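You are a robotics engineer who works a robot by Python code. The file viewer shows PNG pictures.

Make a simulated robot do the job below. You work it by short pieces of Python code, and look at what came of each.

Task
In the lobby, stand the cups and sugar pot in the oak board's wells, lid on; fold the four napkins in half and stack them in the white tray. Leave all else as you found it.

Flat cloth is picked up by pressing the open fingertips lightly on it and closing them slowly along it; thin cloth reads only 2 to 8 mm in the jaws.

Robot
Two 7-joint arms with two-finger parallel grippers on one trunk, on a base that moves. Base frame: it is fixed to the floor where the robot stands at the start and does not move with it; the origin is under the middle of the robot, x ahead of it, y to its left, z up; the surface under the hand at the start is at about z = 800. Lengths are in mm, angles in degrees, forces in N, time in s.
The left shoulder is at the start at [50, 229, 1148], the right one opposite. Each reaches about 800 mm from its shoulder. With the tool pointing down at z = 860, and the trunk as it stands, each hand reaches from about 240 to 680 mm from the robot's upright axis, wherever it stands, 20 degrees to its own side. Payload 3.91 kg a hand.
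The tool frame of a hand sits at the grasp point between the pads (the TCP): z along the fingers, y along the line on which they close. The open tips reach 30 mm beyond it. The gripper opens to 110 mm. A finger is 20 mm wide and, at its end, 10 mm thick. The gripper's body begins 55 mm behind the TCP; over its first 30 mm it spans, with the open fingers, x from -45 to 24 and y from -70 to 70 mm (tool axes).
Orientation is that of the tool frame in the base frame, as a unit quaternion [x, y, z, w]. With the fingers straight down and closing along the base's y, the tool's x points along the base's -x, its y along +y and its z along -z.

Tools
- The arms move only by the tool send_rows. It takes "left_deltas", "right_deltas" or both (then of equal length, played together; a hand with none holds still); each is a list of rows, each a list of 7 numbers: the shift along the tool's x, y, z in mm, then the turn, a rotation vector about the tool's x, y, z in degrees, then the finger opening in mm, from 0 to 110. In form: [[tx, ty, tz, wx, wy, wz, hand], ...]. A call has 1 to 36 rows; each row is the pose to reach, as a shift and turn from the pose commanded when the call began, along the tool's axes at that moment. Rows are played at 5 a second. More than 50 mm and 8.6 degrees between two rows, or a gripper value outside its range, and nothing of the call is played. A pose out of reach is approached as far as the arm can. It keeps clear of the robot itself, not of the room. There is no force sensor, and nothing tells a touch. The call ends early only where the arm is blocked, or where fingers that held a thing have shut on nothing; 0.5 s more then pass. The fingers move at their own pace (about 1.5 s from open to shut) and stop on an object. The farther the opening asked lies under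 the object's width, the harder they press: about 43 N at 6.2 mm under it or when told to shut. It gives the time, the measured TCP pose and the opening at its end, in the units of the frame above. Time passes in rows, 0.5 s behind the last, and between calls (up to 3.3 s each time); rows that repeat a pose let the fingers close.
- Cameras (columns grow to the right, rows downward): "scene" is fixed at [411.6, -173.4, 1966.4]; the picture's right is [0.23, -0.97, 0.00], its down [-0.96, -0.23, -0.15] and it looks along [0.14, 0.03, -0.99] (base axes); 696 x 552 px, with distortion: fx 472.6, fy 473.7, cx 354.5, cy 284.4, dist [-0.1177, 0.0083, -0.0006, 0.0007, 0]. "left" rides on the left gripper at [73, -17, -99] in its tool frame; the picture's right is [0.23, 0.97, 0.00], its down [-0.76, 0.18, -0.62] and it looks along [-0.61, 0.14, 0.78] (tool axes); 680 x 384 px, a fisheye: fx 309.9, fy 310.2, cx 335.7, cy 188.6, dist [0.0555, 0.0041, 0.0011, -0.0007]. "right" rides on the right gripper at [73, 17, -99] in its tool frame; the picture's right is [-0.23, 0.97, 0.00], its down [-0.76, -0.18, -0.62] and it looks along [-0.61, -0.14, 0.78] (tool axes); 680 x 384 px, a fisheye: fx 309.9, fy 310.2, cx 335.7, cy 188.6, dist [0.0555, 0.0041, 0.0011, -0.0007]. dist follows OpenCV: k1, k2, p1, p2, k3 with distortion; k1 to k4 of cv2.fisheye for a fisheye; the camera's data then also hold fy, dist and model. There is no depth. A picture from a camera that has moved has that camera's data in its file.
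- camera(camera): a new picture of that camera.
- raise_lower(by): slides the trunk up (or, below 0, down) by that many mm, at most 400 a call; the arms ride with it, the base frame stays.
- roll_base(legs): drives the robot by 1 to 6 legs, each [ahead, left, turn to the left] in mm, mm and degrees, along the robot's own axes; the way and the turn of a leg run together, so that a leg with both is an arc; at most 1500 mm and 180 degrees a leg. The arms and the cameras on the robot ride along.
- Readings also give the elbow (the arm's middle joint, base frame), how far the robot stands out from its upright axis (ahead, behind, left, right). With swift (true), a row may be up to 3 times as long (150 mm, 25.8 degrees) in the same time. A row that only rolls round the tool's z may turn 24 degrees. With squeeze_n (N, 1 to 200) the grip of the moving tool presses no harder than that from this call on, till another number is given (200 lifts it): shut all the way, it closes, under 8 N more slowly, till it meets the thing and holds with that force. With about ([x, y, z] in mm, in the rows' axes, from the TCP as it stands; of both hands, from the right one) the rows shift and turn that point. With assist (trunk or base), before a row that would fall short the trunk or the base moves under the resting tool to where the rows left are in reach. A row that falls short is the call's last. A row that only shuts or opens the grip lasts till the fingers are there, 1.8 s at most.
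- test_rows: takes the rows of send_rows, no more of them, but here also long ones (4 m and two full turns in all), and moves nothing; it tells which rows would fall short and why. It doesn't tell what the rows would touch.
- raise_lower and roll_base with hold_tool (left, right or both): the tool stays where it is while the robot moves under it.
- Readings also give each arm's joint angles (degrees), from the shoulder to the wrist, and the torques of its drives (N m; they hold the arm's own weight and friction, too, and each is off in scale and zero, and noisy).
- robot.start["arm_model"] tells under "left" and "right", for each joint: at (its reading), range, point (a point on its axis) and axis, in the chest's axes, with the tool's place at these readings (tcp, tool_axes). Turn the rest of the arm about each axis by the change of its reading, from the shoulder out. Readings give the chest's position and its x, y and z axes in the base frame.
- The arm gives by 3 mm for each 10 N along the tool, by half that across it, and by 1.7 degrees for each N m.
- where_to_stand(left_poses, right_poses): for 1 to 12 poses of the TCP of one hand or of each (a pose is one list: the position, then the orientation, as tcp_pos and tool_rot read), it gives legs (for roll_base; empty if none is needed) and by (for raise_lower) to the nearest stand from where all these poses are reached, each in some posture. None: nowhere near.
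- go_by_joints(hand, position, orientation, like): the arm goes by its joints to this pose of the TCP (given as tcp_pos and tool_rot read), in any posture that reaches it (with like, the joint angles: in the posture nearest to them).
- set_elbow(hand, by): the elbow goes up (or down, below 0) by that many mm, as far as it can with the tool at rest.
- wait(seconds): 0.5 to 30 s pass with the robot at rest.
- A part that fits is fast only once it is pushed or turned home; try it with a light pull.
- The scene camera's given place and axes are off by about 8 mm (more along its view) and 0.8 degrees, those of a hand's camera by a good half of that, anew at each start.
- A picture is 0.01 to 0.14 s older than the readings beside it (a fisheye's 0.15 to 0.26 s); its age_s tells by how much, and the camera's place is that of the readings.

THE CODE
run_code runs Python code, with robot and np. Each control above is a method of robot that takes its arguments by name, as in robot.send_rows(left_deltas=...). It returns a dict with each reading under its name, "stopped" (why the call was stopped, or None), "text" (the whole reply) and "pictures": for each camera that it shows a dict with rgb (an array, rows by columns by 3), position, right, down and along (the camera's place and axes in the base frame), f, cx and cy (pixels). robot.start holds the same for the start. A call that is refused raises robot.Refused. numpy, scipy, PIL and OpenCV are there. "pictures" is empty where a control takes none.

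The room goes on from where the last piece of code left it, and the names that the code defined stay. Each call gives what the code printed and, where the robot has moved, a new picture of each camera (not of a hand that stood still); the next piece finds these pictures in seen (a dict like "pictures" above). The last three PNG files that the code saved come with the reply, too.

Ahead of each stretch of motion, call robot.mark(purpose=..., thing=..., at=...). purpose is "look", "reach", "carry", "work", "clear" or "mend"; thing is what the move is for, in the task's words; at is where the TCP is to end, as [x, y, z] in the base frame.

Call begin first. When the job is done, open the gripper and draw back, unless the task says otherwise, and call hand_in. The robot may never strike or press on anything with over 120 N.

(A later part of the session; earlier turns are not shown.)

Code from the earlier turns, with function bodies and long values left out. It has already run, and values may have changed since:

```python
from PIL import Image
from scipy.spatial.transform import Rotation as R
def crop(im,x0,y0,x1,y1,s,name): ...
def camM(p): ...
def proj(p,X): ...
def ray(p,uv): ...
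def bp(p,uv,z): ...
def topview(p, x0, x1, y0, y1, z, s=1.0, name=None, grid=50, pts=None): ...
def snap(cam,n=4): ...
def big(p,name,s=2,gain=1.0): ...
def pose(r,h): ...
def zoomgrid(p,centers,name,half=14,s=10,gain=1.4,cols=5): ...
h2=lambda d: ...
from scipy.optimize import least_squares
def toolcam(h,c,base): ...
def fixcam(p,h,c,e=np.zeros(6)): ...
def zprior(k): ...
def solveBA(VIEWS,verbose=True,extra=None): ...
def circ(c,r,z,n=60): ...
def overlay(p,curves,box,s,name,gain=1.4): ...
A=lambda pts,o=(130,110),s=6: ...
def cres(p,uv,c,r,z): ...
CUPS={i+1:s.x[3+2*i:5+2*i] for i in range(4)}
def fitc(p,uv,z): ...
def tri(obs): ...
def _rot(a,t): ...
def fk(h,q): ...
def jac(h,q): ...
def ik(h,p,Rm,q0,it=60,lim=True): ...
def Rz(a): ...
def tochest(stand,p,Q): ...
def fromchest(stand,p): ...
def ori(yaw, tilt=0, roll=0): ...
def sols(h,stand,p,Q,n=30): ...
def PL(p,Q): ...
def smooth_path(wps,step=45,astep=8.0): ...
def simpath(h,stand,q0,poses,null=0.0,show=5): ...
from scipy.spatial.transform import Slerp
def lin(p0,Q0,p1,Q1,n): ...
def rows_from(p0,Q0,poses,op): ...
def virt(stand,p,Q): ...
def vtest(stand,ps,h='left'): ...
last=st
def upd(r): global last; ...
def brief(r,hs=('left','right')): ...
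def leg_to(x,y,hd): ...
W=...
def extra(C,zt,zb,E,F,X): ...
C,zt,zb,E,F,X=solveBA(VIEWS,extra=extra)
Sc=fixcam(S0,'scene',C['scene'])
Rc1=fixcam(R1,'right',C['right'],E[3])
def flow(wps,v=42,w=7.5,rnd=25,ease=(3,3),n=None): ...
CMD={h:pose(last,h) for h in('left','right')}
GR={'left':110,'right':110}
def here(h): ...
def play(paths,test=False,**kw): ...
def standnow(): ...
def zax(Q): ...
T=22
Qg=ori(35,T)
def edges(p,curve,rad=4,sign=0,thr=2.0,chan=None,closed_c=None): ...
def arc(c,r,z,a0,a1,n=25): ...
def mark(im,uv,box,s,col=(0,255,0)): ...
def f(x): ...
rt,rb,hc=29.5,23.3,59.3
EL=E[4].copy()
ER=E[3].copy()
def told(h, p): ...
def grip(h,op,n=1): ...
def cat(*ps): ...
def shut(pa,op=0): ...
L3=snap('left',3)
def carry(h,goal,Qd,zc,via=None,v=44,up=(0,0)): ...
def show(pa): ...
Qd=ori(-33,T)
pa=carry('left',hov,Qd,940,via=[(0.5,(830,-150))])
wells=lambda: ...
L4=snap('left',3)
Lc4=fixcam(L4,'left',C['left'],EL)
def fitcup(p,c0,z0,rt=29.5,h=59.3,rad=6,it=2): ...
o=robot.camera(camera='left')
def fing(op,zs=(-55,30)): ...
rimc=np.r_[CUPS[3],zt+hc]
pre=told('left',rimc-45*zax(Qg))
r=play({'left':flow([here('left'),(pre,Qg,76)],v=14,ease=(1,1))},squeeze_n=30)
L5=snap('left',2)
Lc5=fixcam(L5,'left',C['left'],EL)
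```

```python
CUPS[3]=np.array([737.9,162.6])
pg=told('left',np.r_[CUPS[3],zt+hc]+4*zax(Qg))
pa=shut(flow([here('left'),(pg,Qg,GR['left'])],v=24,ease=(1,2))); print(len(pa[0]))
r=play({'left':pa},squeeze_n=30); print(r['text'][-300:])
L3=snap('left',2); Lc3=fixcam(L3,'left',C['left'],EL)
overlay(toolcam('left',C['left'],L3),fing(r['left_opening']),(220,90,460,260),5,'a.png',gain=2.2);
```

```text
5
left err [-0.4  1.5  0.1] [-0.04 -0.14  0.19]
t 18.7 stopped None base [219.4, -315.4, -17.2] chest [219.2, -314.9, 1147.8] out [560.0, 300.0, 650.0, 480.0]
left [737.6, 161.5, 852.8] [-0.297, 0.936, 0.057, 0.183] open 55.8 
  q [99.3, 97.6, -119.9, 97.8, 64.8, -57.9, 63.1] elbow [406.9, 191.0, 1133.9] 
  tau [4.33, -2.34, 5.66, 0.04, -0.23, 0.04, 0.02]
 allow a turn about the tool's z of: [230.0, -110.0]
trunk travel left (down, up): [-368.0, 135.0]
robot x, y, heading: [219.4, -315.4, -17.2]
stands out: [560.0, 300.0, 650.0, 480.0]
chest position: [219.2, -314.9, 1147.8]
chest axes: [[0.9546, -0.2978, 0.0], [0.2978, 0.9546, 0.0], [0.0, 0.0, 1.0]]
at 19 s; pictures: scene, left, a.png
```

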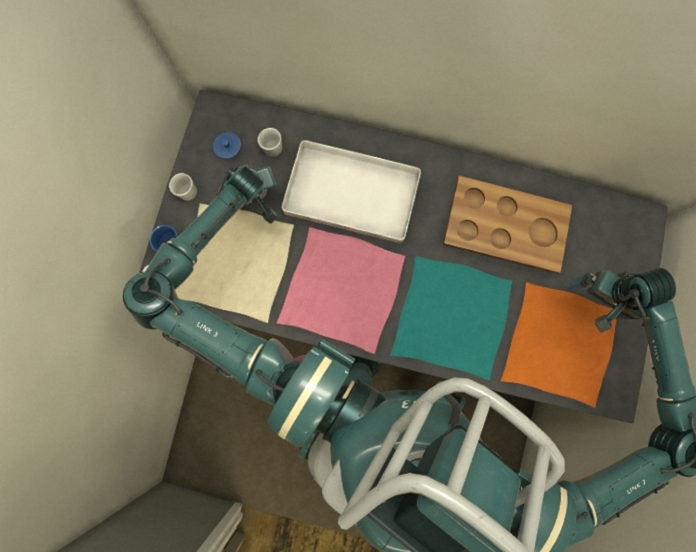

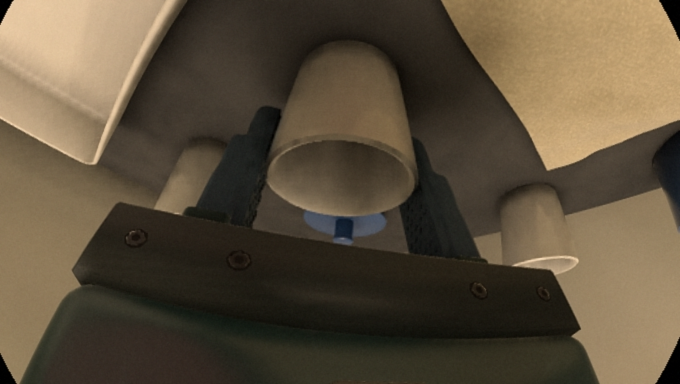

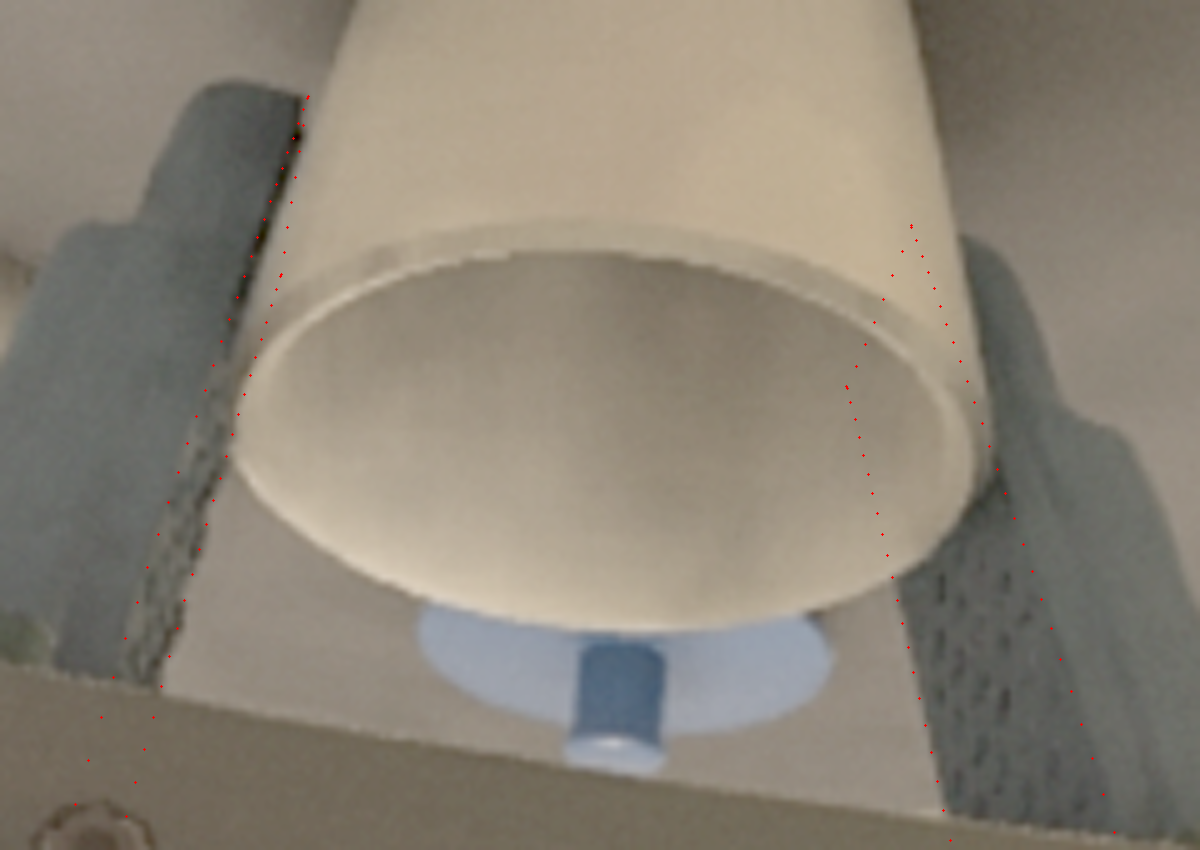

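```python
robot.mark(purpose='carry',thing='first cup',at=[float(W[2][0]),float(W[2][1]),858.])
p0,Q0,g=here('left')
r=play({'left':flow([(p0,Q0,0),(p0+[0,0,20],Q0,0)],v=8,ease=(1,0))})
L4=snap('left',2); Lc4=fixcam(L4,'left',C['left'],EL)
print(fitcup(Lc4,CUPS[3],zt+20))
overlay(toolcam('left',C['left'],L4),fing(r['left_opening']),(220,20,460,260),4,'a.png',gain=2.2);
```

```text
left err [-0.2  1.3  0.5] [-0.04 -0.14  0.19]
t 19.7 stopped None base [219.4, -315.4, -17.2] chest [219.3, -314.8, 1147.8] out [560.0, 300.0, 650.0, 480.0]
left [737.8, 161.3, 873.2] [-0.297, 0.936, 0.057, 0.183] open 55.5 
  q [100.2, 99.0, -116.6, 99.1, 65.6, -61.9, 61.2] elbow [400.0, 191.9, 1134.1] 
  tau [4.56, -2.17, 6.23, 0.55, -0.3, 0.12, 0.04]
(array([740.56, 165.55, 878.37]), np.float64(0.26411764981127206))
at 20 s; pictures: scene, left, a.png
```

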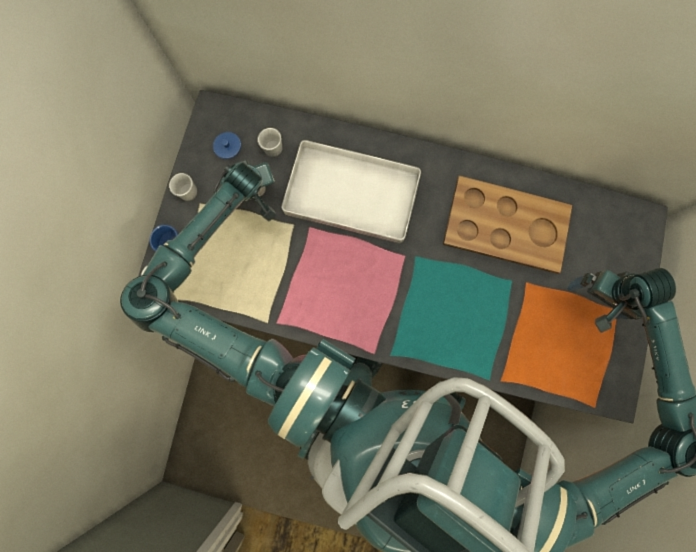

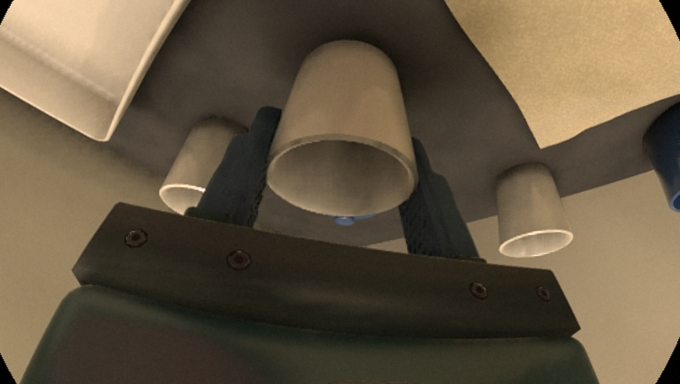

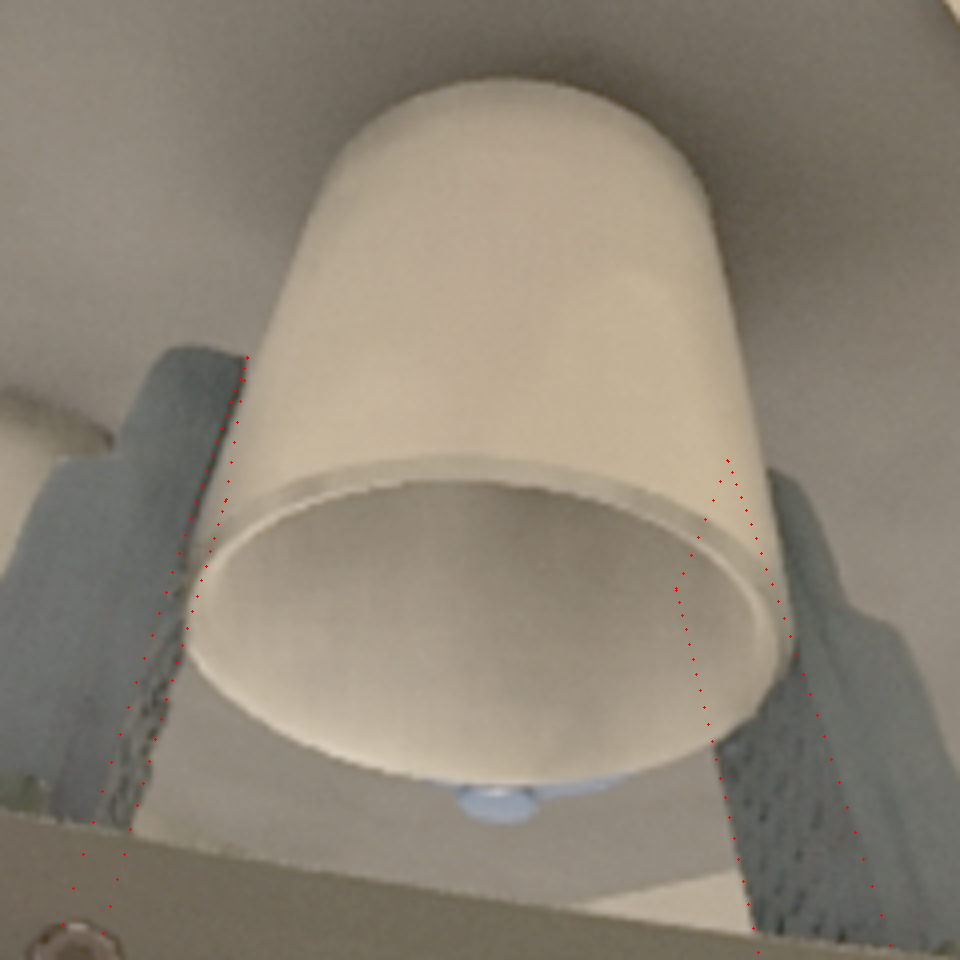

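```python
DG=4
hov=told('left',np.r_[W[2],zb+13+hc]+DG*zax(Qd))
pa=carry('left',hov,Qd,940,via=[(0.5,(830,-150))],v=40)
r=play({'left':pa})
L4=snap('left',3); R4=snap('right',3); Lc4=fixcam(L4,'left',C['left'],EL); Rc4=fixcam(R4,'right',C['right'],ER)
cu=[circ(W[2],rt,zb+13+hc),circ(W[2],rb,zb+13)]
overlay(Lc4,wells()+cu,(100,0,600,260),3,'a.png'); overlay(Rc4,wells()+cu,(480,20,680,260),5,'b.png');
```

```text
left err [-1.   0.3  0.2] [-0.35 -0.02  0.03]
t 24.8 stopped None base [219.4, -315.4, -17.2] chest [219.4, -315.1, 1145.2] out [680.0, 300.0, 320.0, 480.0]
left [852.8, -469.9, 882.4] [0.278, 0.941, -0.057, 0.184] open 55.5 
  q [87.0, 7.8, -103.7, 52.6, 84.1, -57.8, 33.7] elbow [637.1, -181.1, 1124.1] 
  tau [16.82, 0.68, 4.74, -0.84, -0.32, 0.29, 0.02]
at 25 s; pictures: scene, left, a.png, b.png
```

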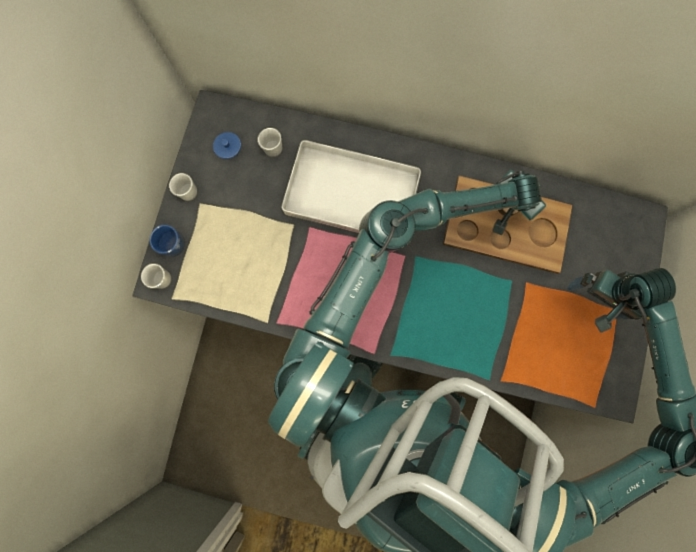

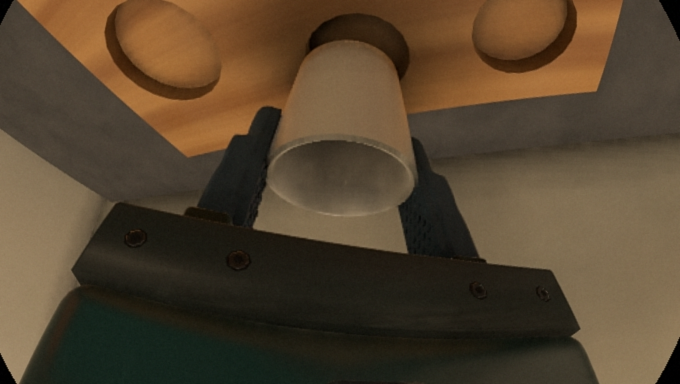

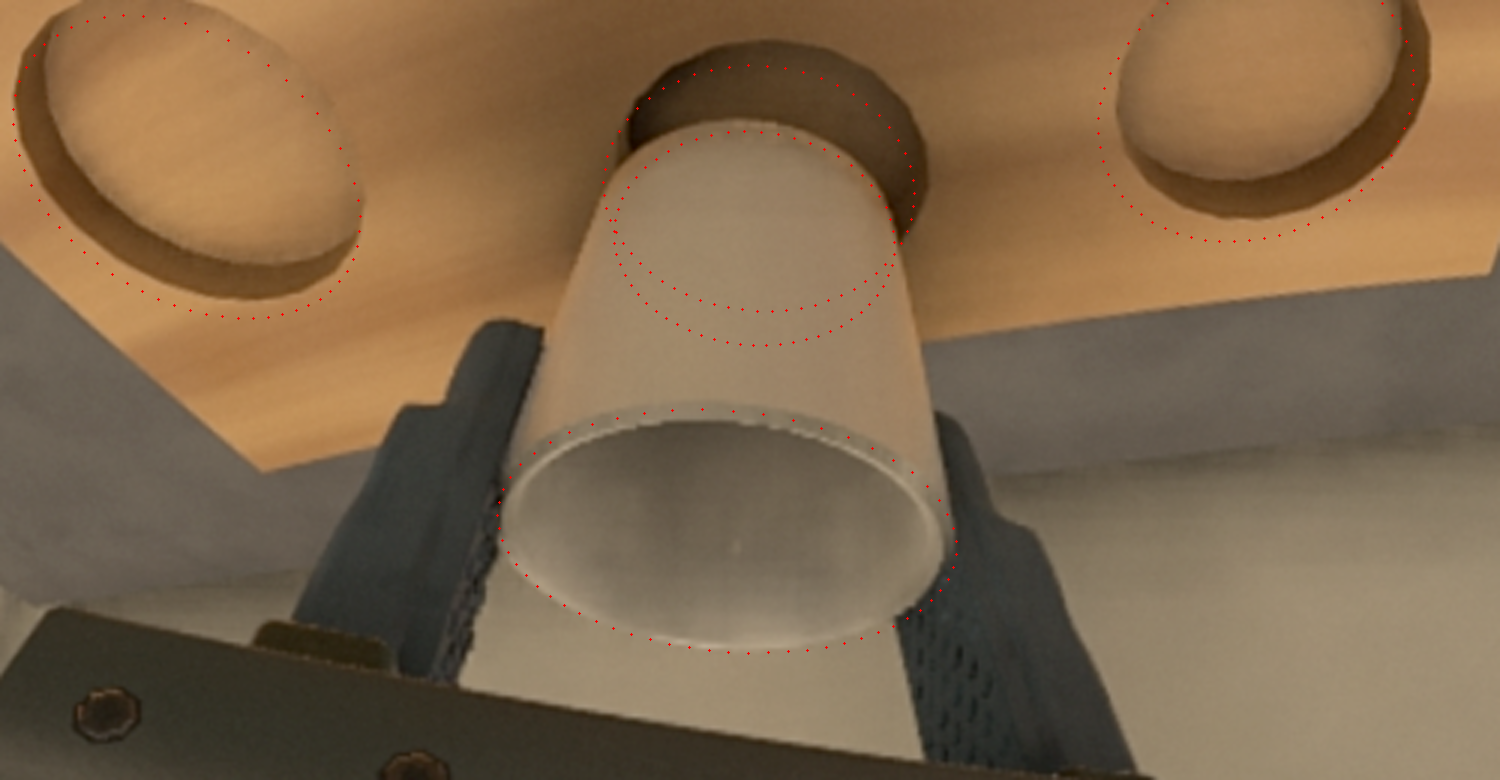

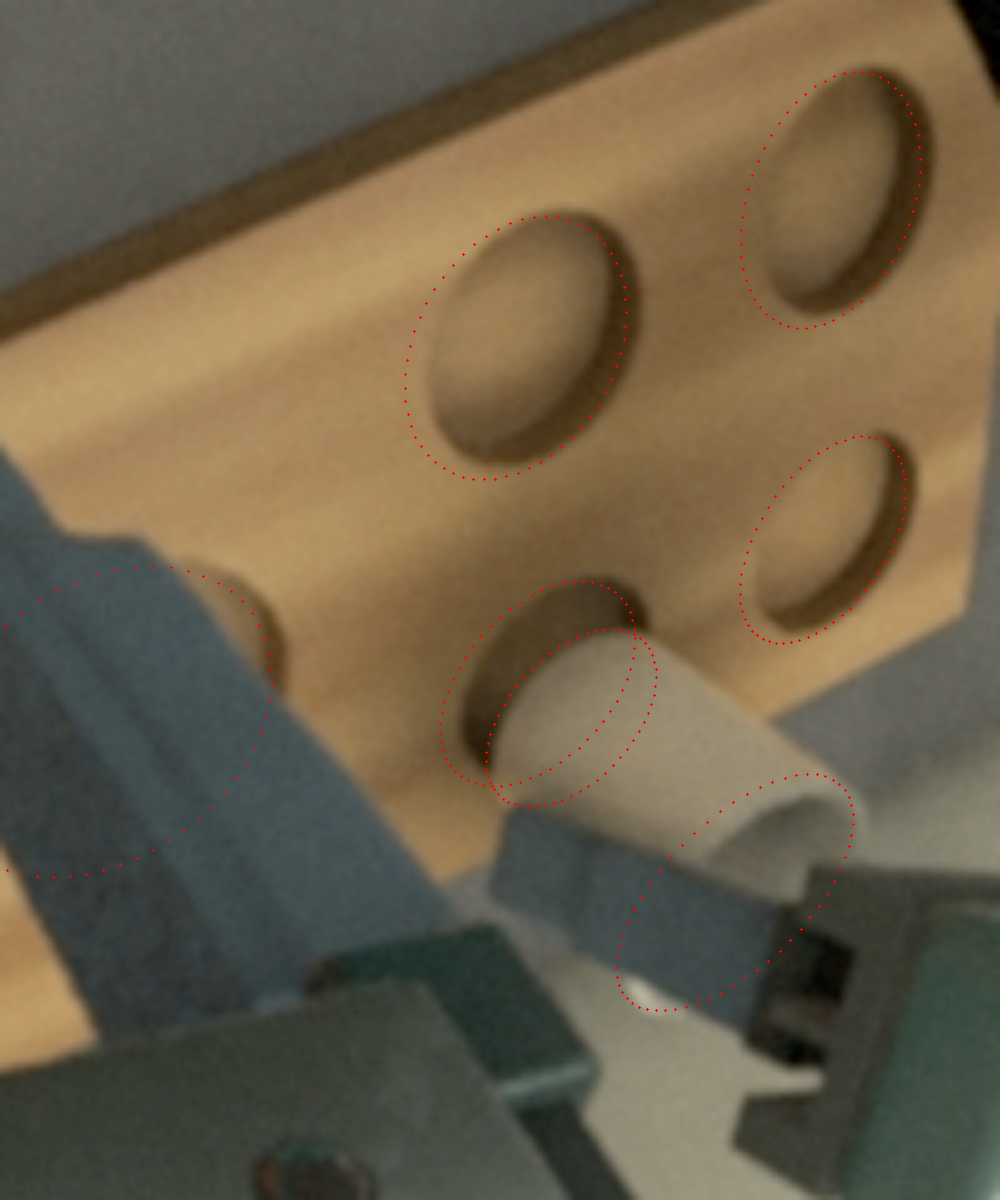

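```python
RW={1:26.6,2:26.6,3:26.6,4:26.6,5:37.6}
def dist_curve(p,curve,e):
    uv=proj(p,curve); a=uv[:-1]; b=uv[1:]; d=b-a; L=np.maximum((d**2).sum(1),1e-9)
    t=np.clip(((e[:,None]-a)*d).sum(2)/L,0,1); v=e[:,None]-(a+t[...,None]*d); n=np.linalg.norm(v,axis=2); k=n.argmin(1); i=np.arange(len(e))
    return np.sign(d[k,0]*v[i,k,1]-d[k,1]*v[i,k,0])*n[i,k]
def facing(p,c): 
    d=p['position'][:2]-c[:2]; return np.degrees(np.arctan2(d[1],d[0]))
def well_edges(p,i,off=np.zeros(3),rad=4,near=False,span=75,thr=2):
    a=facing(p,W[i])+(0 if near else 180); c=W[i]+off[:2]
    return edges(p,arc(c,RW[i],zb+off[2],a-span,a+span,30),rad,1,thr=thr,closed_c=proj(p,np.r_[c,zb+off[2]]))
# wells in the right and scene cameras
eR={i:well_edges(Rc1,i,rad=3,span=85) for i in(1,2,3,4)}; eS={i:well_edges(Sc,i,rad=2,span=100) for i in W}
eL={i:well_edges(Lc4,i,np.array([-3,3,-2.]),rad=7,span=95) for i in(1,5)}; eL[2]=well_edges(Lc4,2,np.array([-3,3,-2.]),rad=7,near=True,span=70)
def f(x):
    r=[]; cw={i:x[2*i-2:2*i] for i in W}; rr={i:x[10] if i<5 else x[11] for i in W}
    pl=fixcam(L4,'left',C['left'],x[12:18])
    for i,e in eR.items(): r+=list(dist_curve(Rc1,circ(cw[i],rr[i],zb),e)/.5)
    for i,e in eS.items(): r+=list(dist_curve(Sc,circ(cw[i]+x[18:20],rr[i]+x[20],zb),e)/.3)
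    for i,e in eL.items(): r+=list(dist_curve(pl,circ(cw[i],rr[i],zb),e)/.5)
    r+=list((proj(pl,np.array([[X['bFL'][0],X['bFL'][1],zb],[903.2,-631.3,zb]]))-A([(1490,273),(263,472)],(100,0),3)).ravel()/1.0)
    r+=list((x[12:18]-EL)/[3,3,3,.25,.25,.25])+list(x[18:21]/1.0)
    return np.array(r)
s=least_squares(f,np.r_[np.concatenate([W[i] for i in W]),26.6,37.6,EL,0,0,0],loss='soft_l1'); x=s.x; print(x,np.median(abs(s.fun)),s.fun[-13:])
Wn={i:x[2*i-2:2*i].copy() for i in W}; EW=x[12:18].copy(); RWn={i:x[10] if i<5 else x[11] for i in W}
Lc4=fixcam(L4,'left',C['left'],EW)
box=(80,0,620,230); im=overlay(Lc4,[circ(Wn[i],RWn[i],zb) for i in W],box,3,None); mark(im,np.vstack(list(eL.values())),box,3); Image.fromarray(im).save('a.png')
box=(480,20,680,260); im=overlay(Rc1,[circ(Wn[i],RWn[i],zb) for i in W],box,5,None); mark(im,np.vstack(list(eR.values())),box,5); Image.fromarray(im).save('b.png')
```

```text
[ 853.96 -379.81  854.23 -465.57  767.27 -380.29  767.5  -465.92  811.4  -569.54   26.82   37.73    5.18   -1.16    3.7    -0.03   -0.49    0.02
   -0.88    0.46    0.8 ] 0.2792727799730817 [ 1.18  1.71  0.9   0.9   1.21 -1.2   0.3   0.13 -1.23 -0.07 -0.88  0.46  0.8 ]
at 25 s; pictures: a.png, b.png
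```

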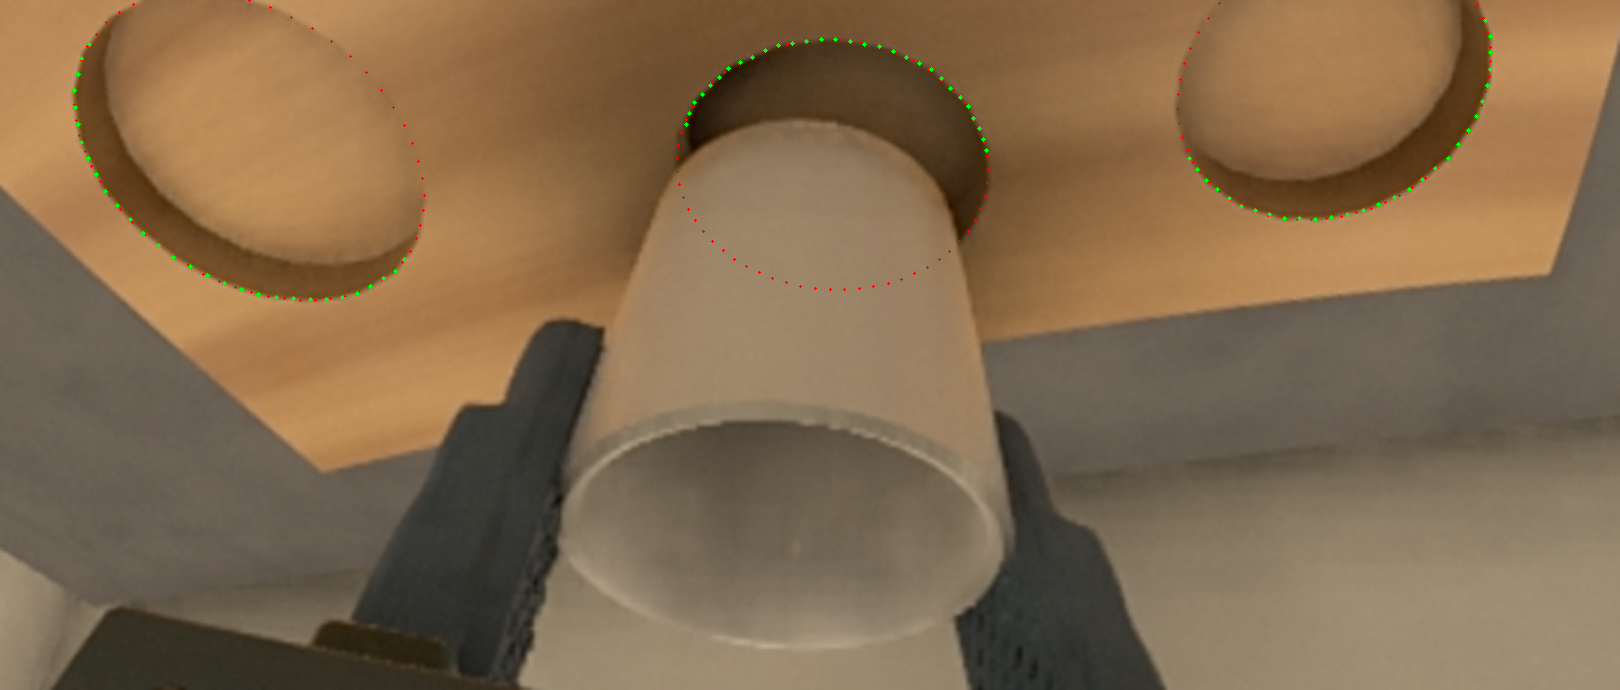

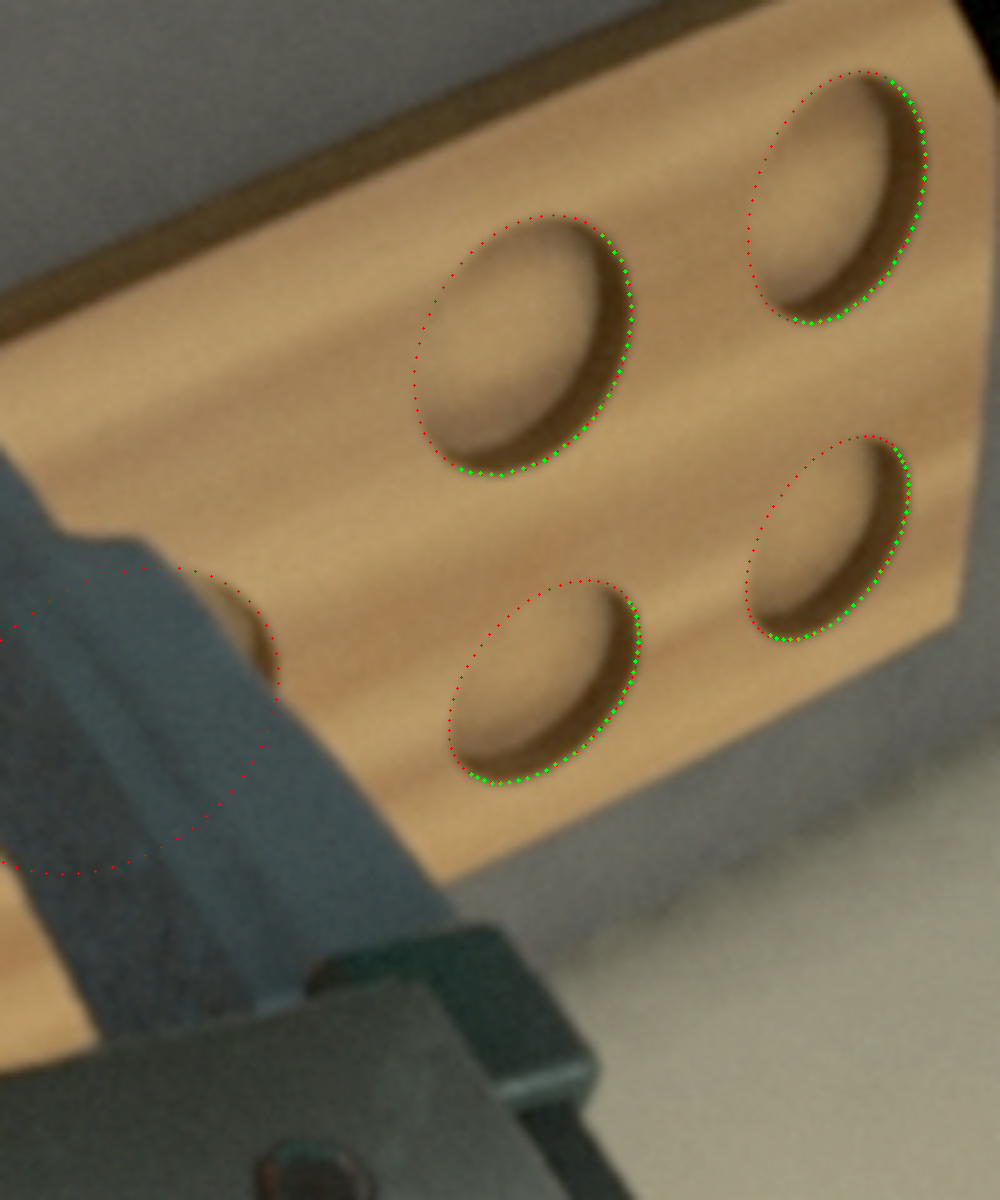

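```python
W.update(Wn); RW.update(RWn)
def localize(P,h,E0,ws,rad=5,sig=(3,3,3,.25,.25,.25)):
    Ecur=np.array(E0,float)
    for it in range(2):
        p=fixcam(P,h,C[h],Ecur); es={i:well_edges(p,i,rad=rad if it==0 else 2.5,near=n,span=sp) for i,n,sp in ws}
        es={i:e for i,e in es.items() if len(e)}
        def f(x):
            q=fixcam(P,h,C[h],x); return np.concatenate([dist_curve(q,circ(W[i],RW[i],zb),e)/.5 for i,e in es.items()]+[(x-E0)/sig])
        s=least_squares(f,Ecur,loss='cauchy'); Ecur=s.x
    print(h,'E',Ecur,'n',len(s.fun),'med',np.median(abs(s.fun)).round(2))
    return fixcam(P,h,C[h],Ecur),Ecur
def ring(x,r,h,a0=0,a1=360,n=60):
    # x: base centre xyz + lean (dx,dy per unit height)
    Q=R.from_rotvec([-x[4],x[3],0]); return x[:3]+Q.apply(arc((0,0),r,h,a0,a1,n))
def side(x,p,r0,r1,H,sg,h0,h1,n=10):
    out=[]
    for h in np.linspace(h0,h1,n):
        r=r0+(r1-r0)*h/H; c=x[:3]+np.array([x[3],x[4],1])*h; d=p['position']-c; D=np.hypot(d[0],d[1]); k=(r1-r0)/H
        a=np.arctan2(d[1],d[0])+sg*np.arccos(np.clip((r+k*d[2])/D,-1,1)); out.append(c+r*np.array([np.cos(a),np.sin(a),0]))
    return np.array(out)
def fitheld(x0,pl,pr,r0=23.3,r1=29.5,H=59.3,chan=None,prior=(3,3,2,.03,.03),rad=6):
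    x=np.array(x0,float); x0=x.copy()
    for it in range(3):
        feats=[]
        for p in (pl,pr):
            if p is None: continue
            a=facing(p,x); cc=proj(p,x[:3]+[0,0,H*.5]); rd=rad if it==0 else 2.5
            fs=[(lambda x,a=a:ring(x,r0,0,a-60,a+60,20),proj(p,x[:3]))]
            if p is pl:
                fs+=[(lambda x,a=a:ring(x,r1,H,a+125,a+235,20),proj(p,x[:3]+[0,0,H]))]
                fs+=[(lambda x,sg=sg,p=p:side(x,p,r0,r1,H,sg,6,H*.5),cc) for sg in(-1,1)]
            for fn,c0 in fs:
                e=edges(p,fn(x),rd,0,chan=chan,closed_c=c0,thr=1.0)
                if len(e): feats.append((p,fn,e))
        s=least_squares(lambda y:np.concatenate([dist_curve(p,fn(y),e)/.6 for p,fn,e in feats]+[(y-x0)/prior]),x,loss='cauchy',x_scale=[1,1,1,.02,.02]); x=s.x
    print('held',x[:3],'lean deg',np.degrees(x[3:]),'med',np.median(abs(s.fun)).round(2))
    return x,feats
def held_guess(E_,dg,H):
    t,Q=pose(last,'left'); return np.r_[t+E_[:3]-dg*zax(Q)-[0,0,H],0,0]
def report(x,feats,pl,pr,r0=23.3,r1=29.5,H=59.3):
    cu=wells()+[ring(x,r0,0),ring(x,r1,H)]
    box=(140,0,560,250); im=overlay(pl,cu,box,3,None); [mark(im,e,box,3) for p,fn,e in feats if p is pl]; Image.fromarray(im).save('a.png')
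    if pr is not None:
        box=(440,20,680,260); im=overlay(pr,cu,box,4,None); [mark(im,e,box,4) for p,fn,e in feats if p is pr]; Image.fromarray(im).save('b.png')
wells=lambda:[circ(W[i],RW[i],zb) for i in W]
Rc4,ER=localize(R4,'right',ER,[(1,0,85),(3,0,85),(4,0,85)])
BL=(-0.5,0,1.3)
x,feats=fitheld(held_guess(EW,DG,hc),Lc4,Rc4,chan=BL); report(x,feats,Lc4,Rc4); print('offset',x[:2]-W[2])
x1,_=fitheld(held_guess(EW,DG,hc),Lc4,None,chan=BL)
for i in (1,5):
    a=facing(Lc4,W[i])+180; e=edges(Lc4,arc(W[i],RW[i],zb-11,a-50,a+50),5,-1,closed_c=proj(Lc4,np.r_[W[i],zb-11]))
    print('floor',least_squares(lambda z:dist_curve(Lc4,circ(W[i],RW[i],z[0]),e),[zb-11],loss='cauchy').x)
```

```text
right E [-0.66 -5.75 -2.04 -0.34  0.19 -0.21] n 96 med 0.2
held [ 854.6  -469.68  831.62] lean deg [-0.06  1.05] med 0.56
offset [ 0.37 -4.11]
held [ 854.69 -469.65  831.58] lean deg [-0.54  1.22] med 0.68
floor [805.26]
floor [805.31]
at 25 s; pictures: a.png, b.png
```

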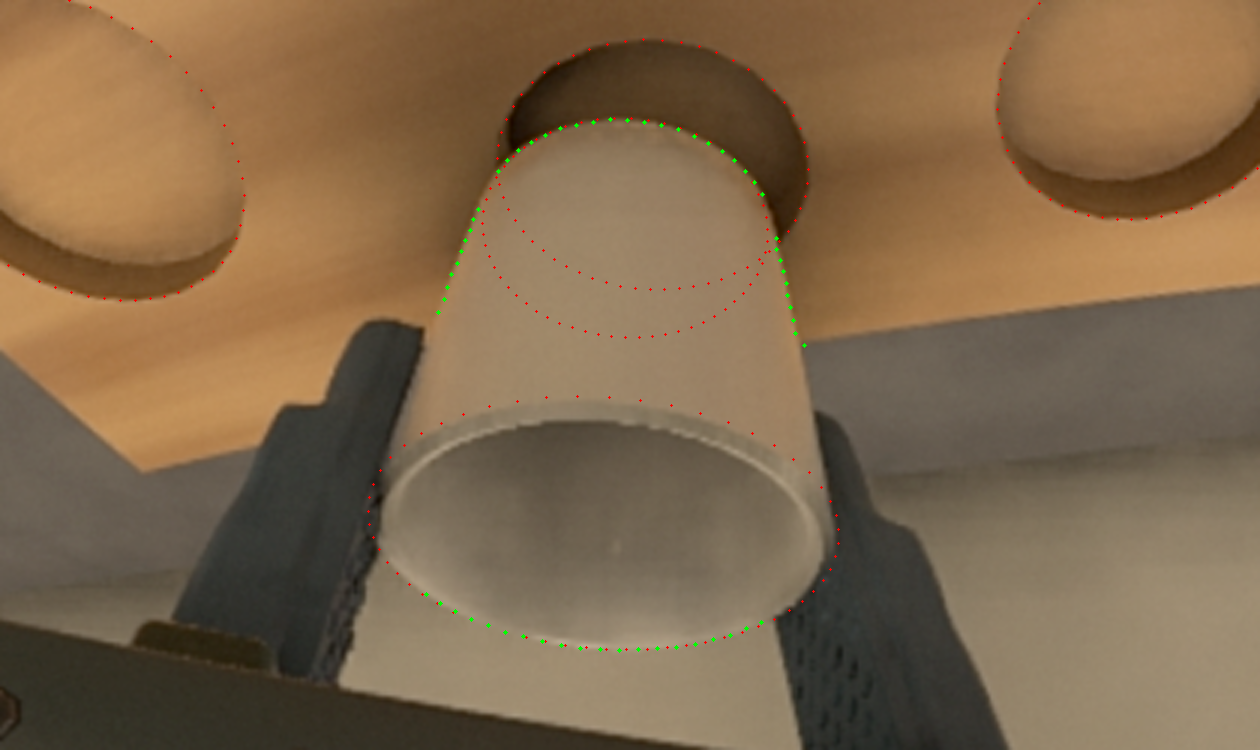

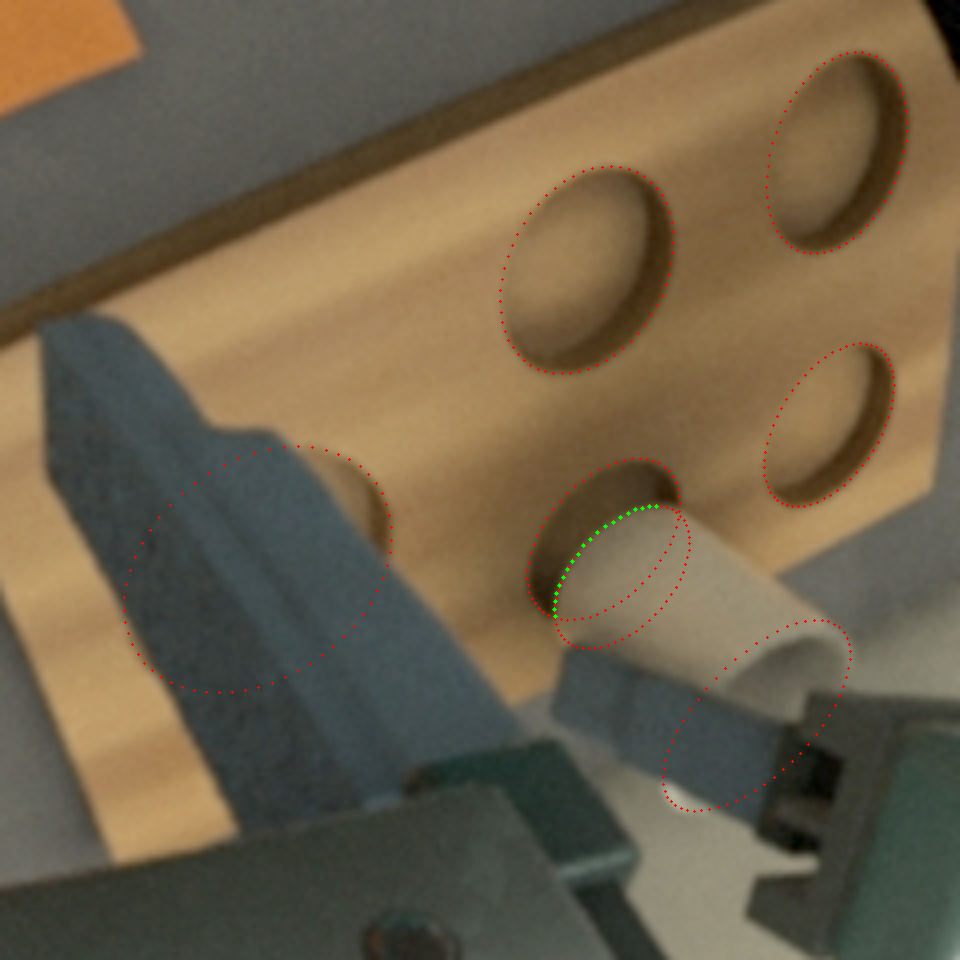

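```python
ZF=805.3
def lower(x,i,extra=0.3,zf=ZF):
    p0,Q0,g=here('left'); d=np.r_[W[i]-x[:2],0]; dz=x[2]-zf+extra
    return ([(p0+d*.8-[0,0,3],Q0),(p0+d-[0,0,9],Q0),(p0+d-[0,0,9+(dz-9)*.45],Q0),(p0+d-[0,0,9+(dz-9)*.8],Q0),(p0+d-[0,0,dz],Q0)],[g]*5)
r=play({'left':lower(x,2)})
L5=snap('left',2); R5=snap('right',2)
Lc5,E5=localize(L5,'left',EW,[(1,0,60),(5,0,80),(2,1,50)])
Rc5,_=localize(R5,'right',ER,[(1,0,85),(3,0,85),(4,0,85)])
report(np.r_[W[2],ZF,0,0],[],Lc5,Rc5)
```

```text
left err [-0.6  0.6  1.8] [ 0.33 -0.09  0.18]
t 26.2 stopped None base [219.4, -315.4, -17.2] chest [219.2, -315.1, 1147.8] out [680.0, 300.0, 320.0, 480.0]
left [852.8, -465.5, 857.4] [0.278, 0.942, -0.051, 0.183] open 55.5 
  q [84.6, 7.1, -105.4, 50.8, 83.5, -55.4, 33.4] elbow [634.9, -184.9, 1113.1] 
  tau [15.4, -0.28, 4.27, -0.46, 0.21, 0.18, -0.01]
left E [ 5.14 -1.65  3.65 -0.08 -0.45  0.01] n 94 med 0.26
right E [-1.31 -5.54 -1.97 -0.33  0.2  -0.27] n 96 med 0.22
at 26 s; pictures: scene, left, a.png, b.png
```

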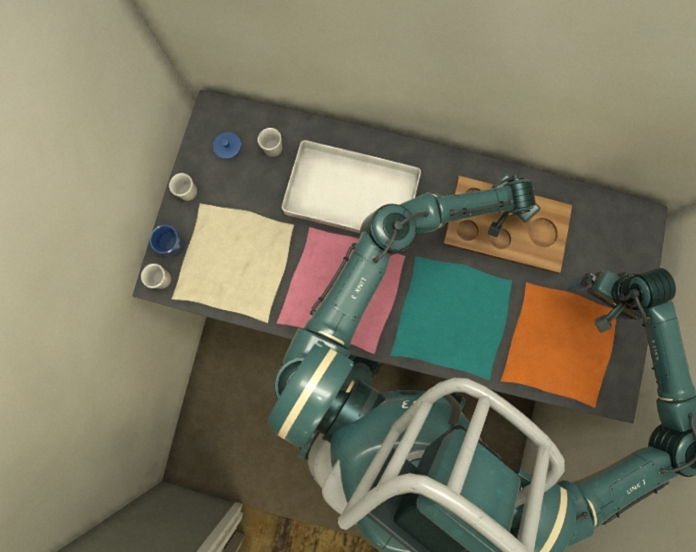

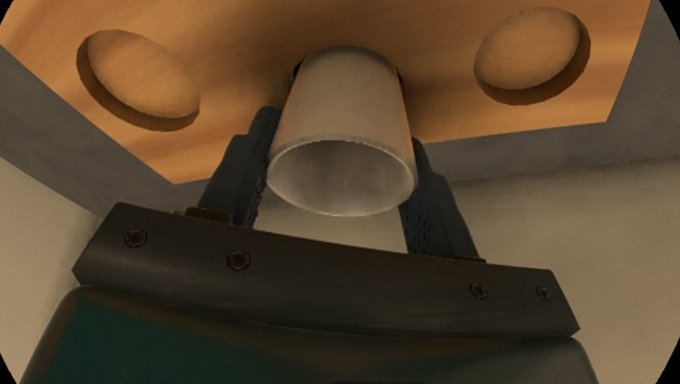

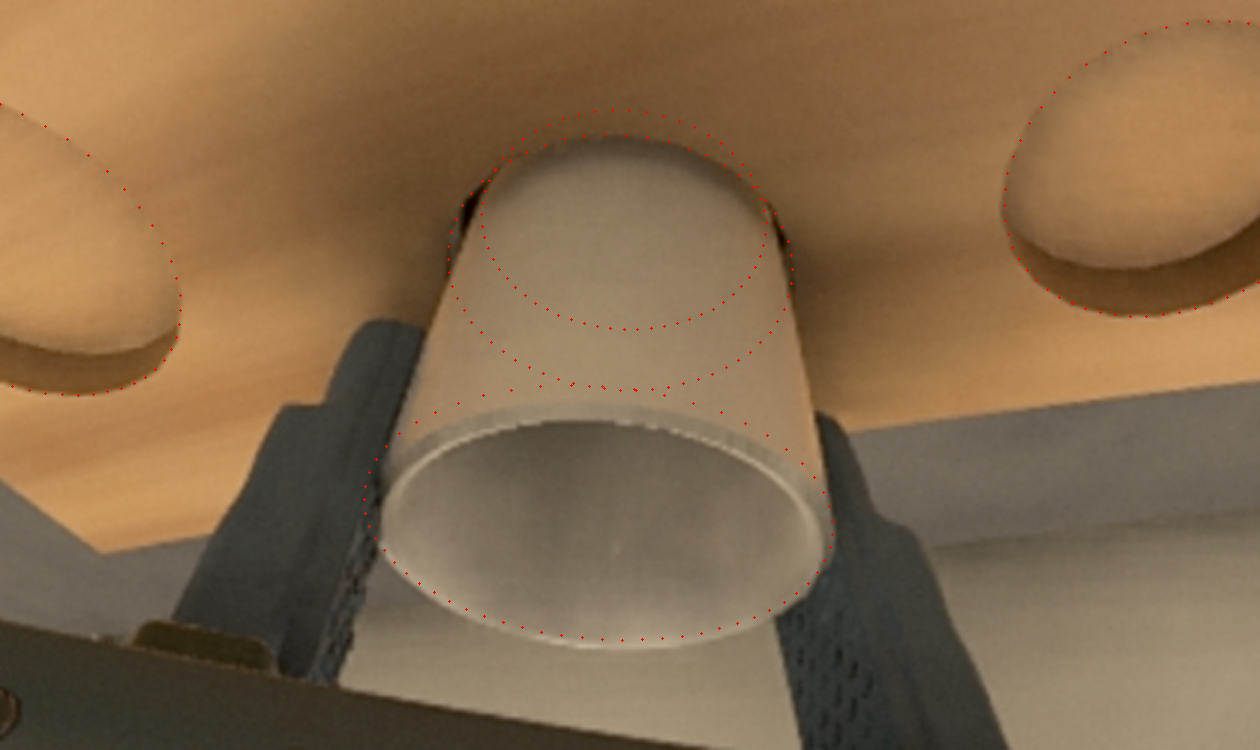

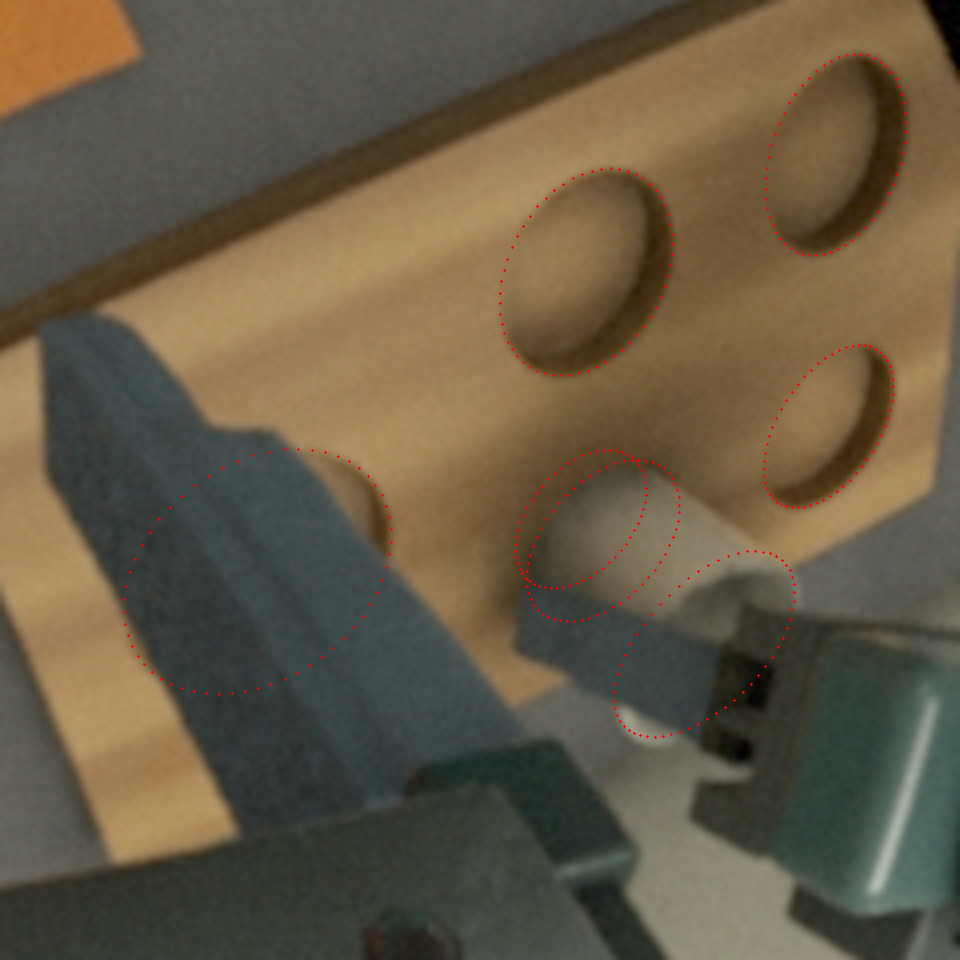

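```python
def release(h,op,back=48,v=24):
    p0,Q0,g=here(h); pa=cat(([(p0,Q0)],[op]),flow([(p0,Q0,op),(p0-back*zax(Q0),Q0,op)],v=v,ease=(1,0)))
    return pa
def go_next(c,Qg,H,op,via,zc=935,thing='',rel=74,predist=45,done=''):
    p0,Q0,g=here('left'); rimc=np.r_[c,zt+H]; pre=rimc-predist*zax(Qg)-EL[:3]-[-0.5,1,0]
    sl=Slerp([0,1],R.concatenate([Q0,Qg]))
    up=p0-(zc-p0[2])/(-zax(Q0)[2])*zax(Q0); b=pre-max(zc-pre[2],5)/(-zax(Qg)[2])*zax(Qg)
    robot.mark(purpose='clear',thing=done,at=[float(v) for v in up])
    play({'left':([(p0,Q0)],[rel])})
    w=[(p0,Q0,rel),(up,Q0,rel)]+[(np.r_[xy,zc],sl(f_),op) for f_,xy in via]+[(b,Qg,op),(pre,Qg,op)]
    robot.mark(purpose='reach',thing=thing,at=[float(v) for v in rimc])
    return play({'left':flow(w,v=46,rnd=20,ease=(2,3))})
Qg=ori(28,T)
r=go_next(CUPS[4],Qg,hc,76,[(0.5,(830,-150))],thing='second cup',done='first cup')
def lookcup(i):
    global Lc5
    L5=snap('left',2); Lc5=fixcam(L5,'left',C['left'],EL); c,m=fitcup(Lc5,CUPS[i],zt,rad=8,it=3); print('cup',c,m,'was',CUPS[i])
    overlay(Lc5,[circ(c[:2],rt,c[2]),circ(c[:2],rb,c[2]-hc)],(140,0,560,250),3,'a.png'); return c
c=lookcup(4)
```

```text
left err [-0.9  0.5  0.3] [-0.01 -0.12 -0.02]
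t 26.7 stopped None base [219.4, -315.4, -17.2] chest [219.3, -315.3, 1147.7] out [680.0, 300.0, 320.0, 480.0]
left [852.5, -465.6, 855.9] [0.279, 0.941, -0.054, 0.184] open 73.5 
  q [84.5, 7.3, -105.5, 51.2, 83.3, -55.0, 33.7] elbow [635.0, -183.7, 1112.9] 
  tau [16.19, -0.03, 4.38, -0.89, -0.07, 0.18, -0.05]
left err [-0.2  1.4  0.4] [ 0.25 -0.02 -0.14]
t 30.7 stopped None base [219.4, -315.4, -17.2] chest [219.4, -315.2, 1148.2] out [560.0, 300.0, 670.0, 480.0]
left [844.0, 144.0, 898.4] [-0.236, 0.953, 0.048, 0.186] open 76.5 
  q [99.5, 80.0, -115.4, 76.7, 78.6, -58.9, 47.5] elbow [494.0, 156.0, 1152.0] 
  tau [8.62, -2.21, 5.74, -0.58, -0.34, 0.23, 0.07]
cup [861.27 155.84 856.73] 0.19216843261377647 was [860.15 153.93]
at 31 s; pictures: scene, left, a.png
```

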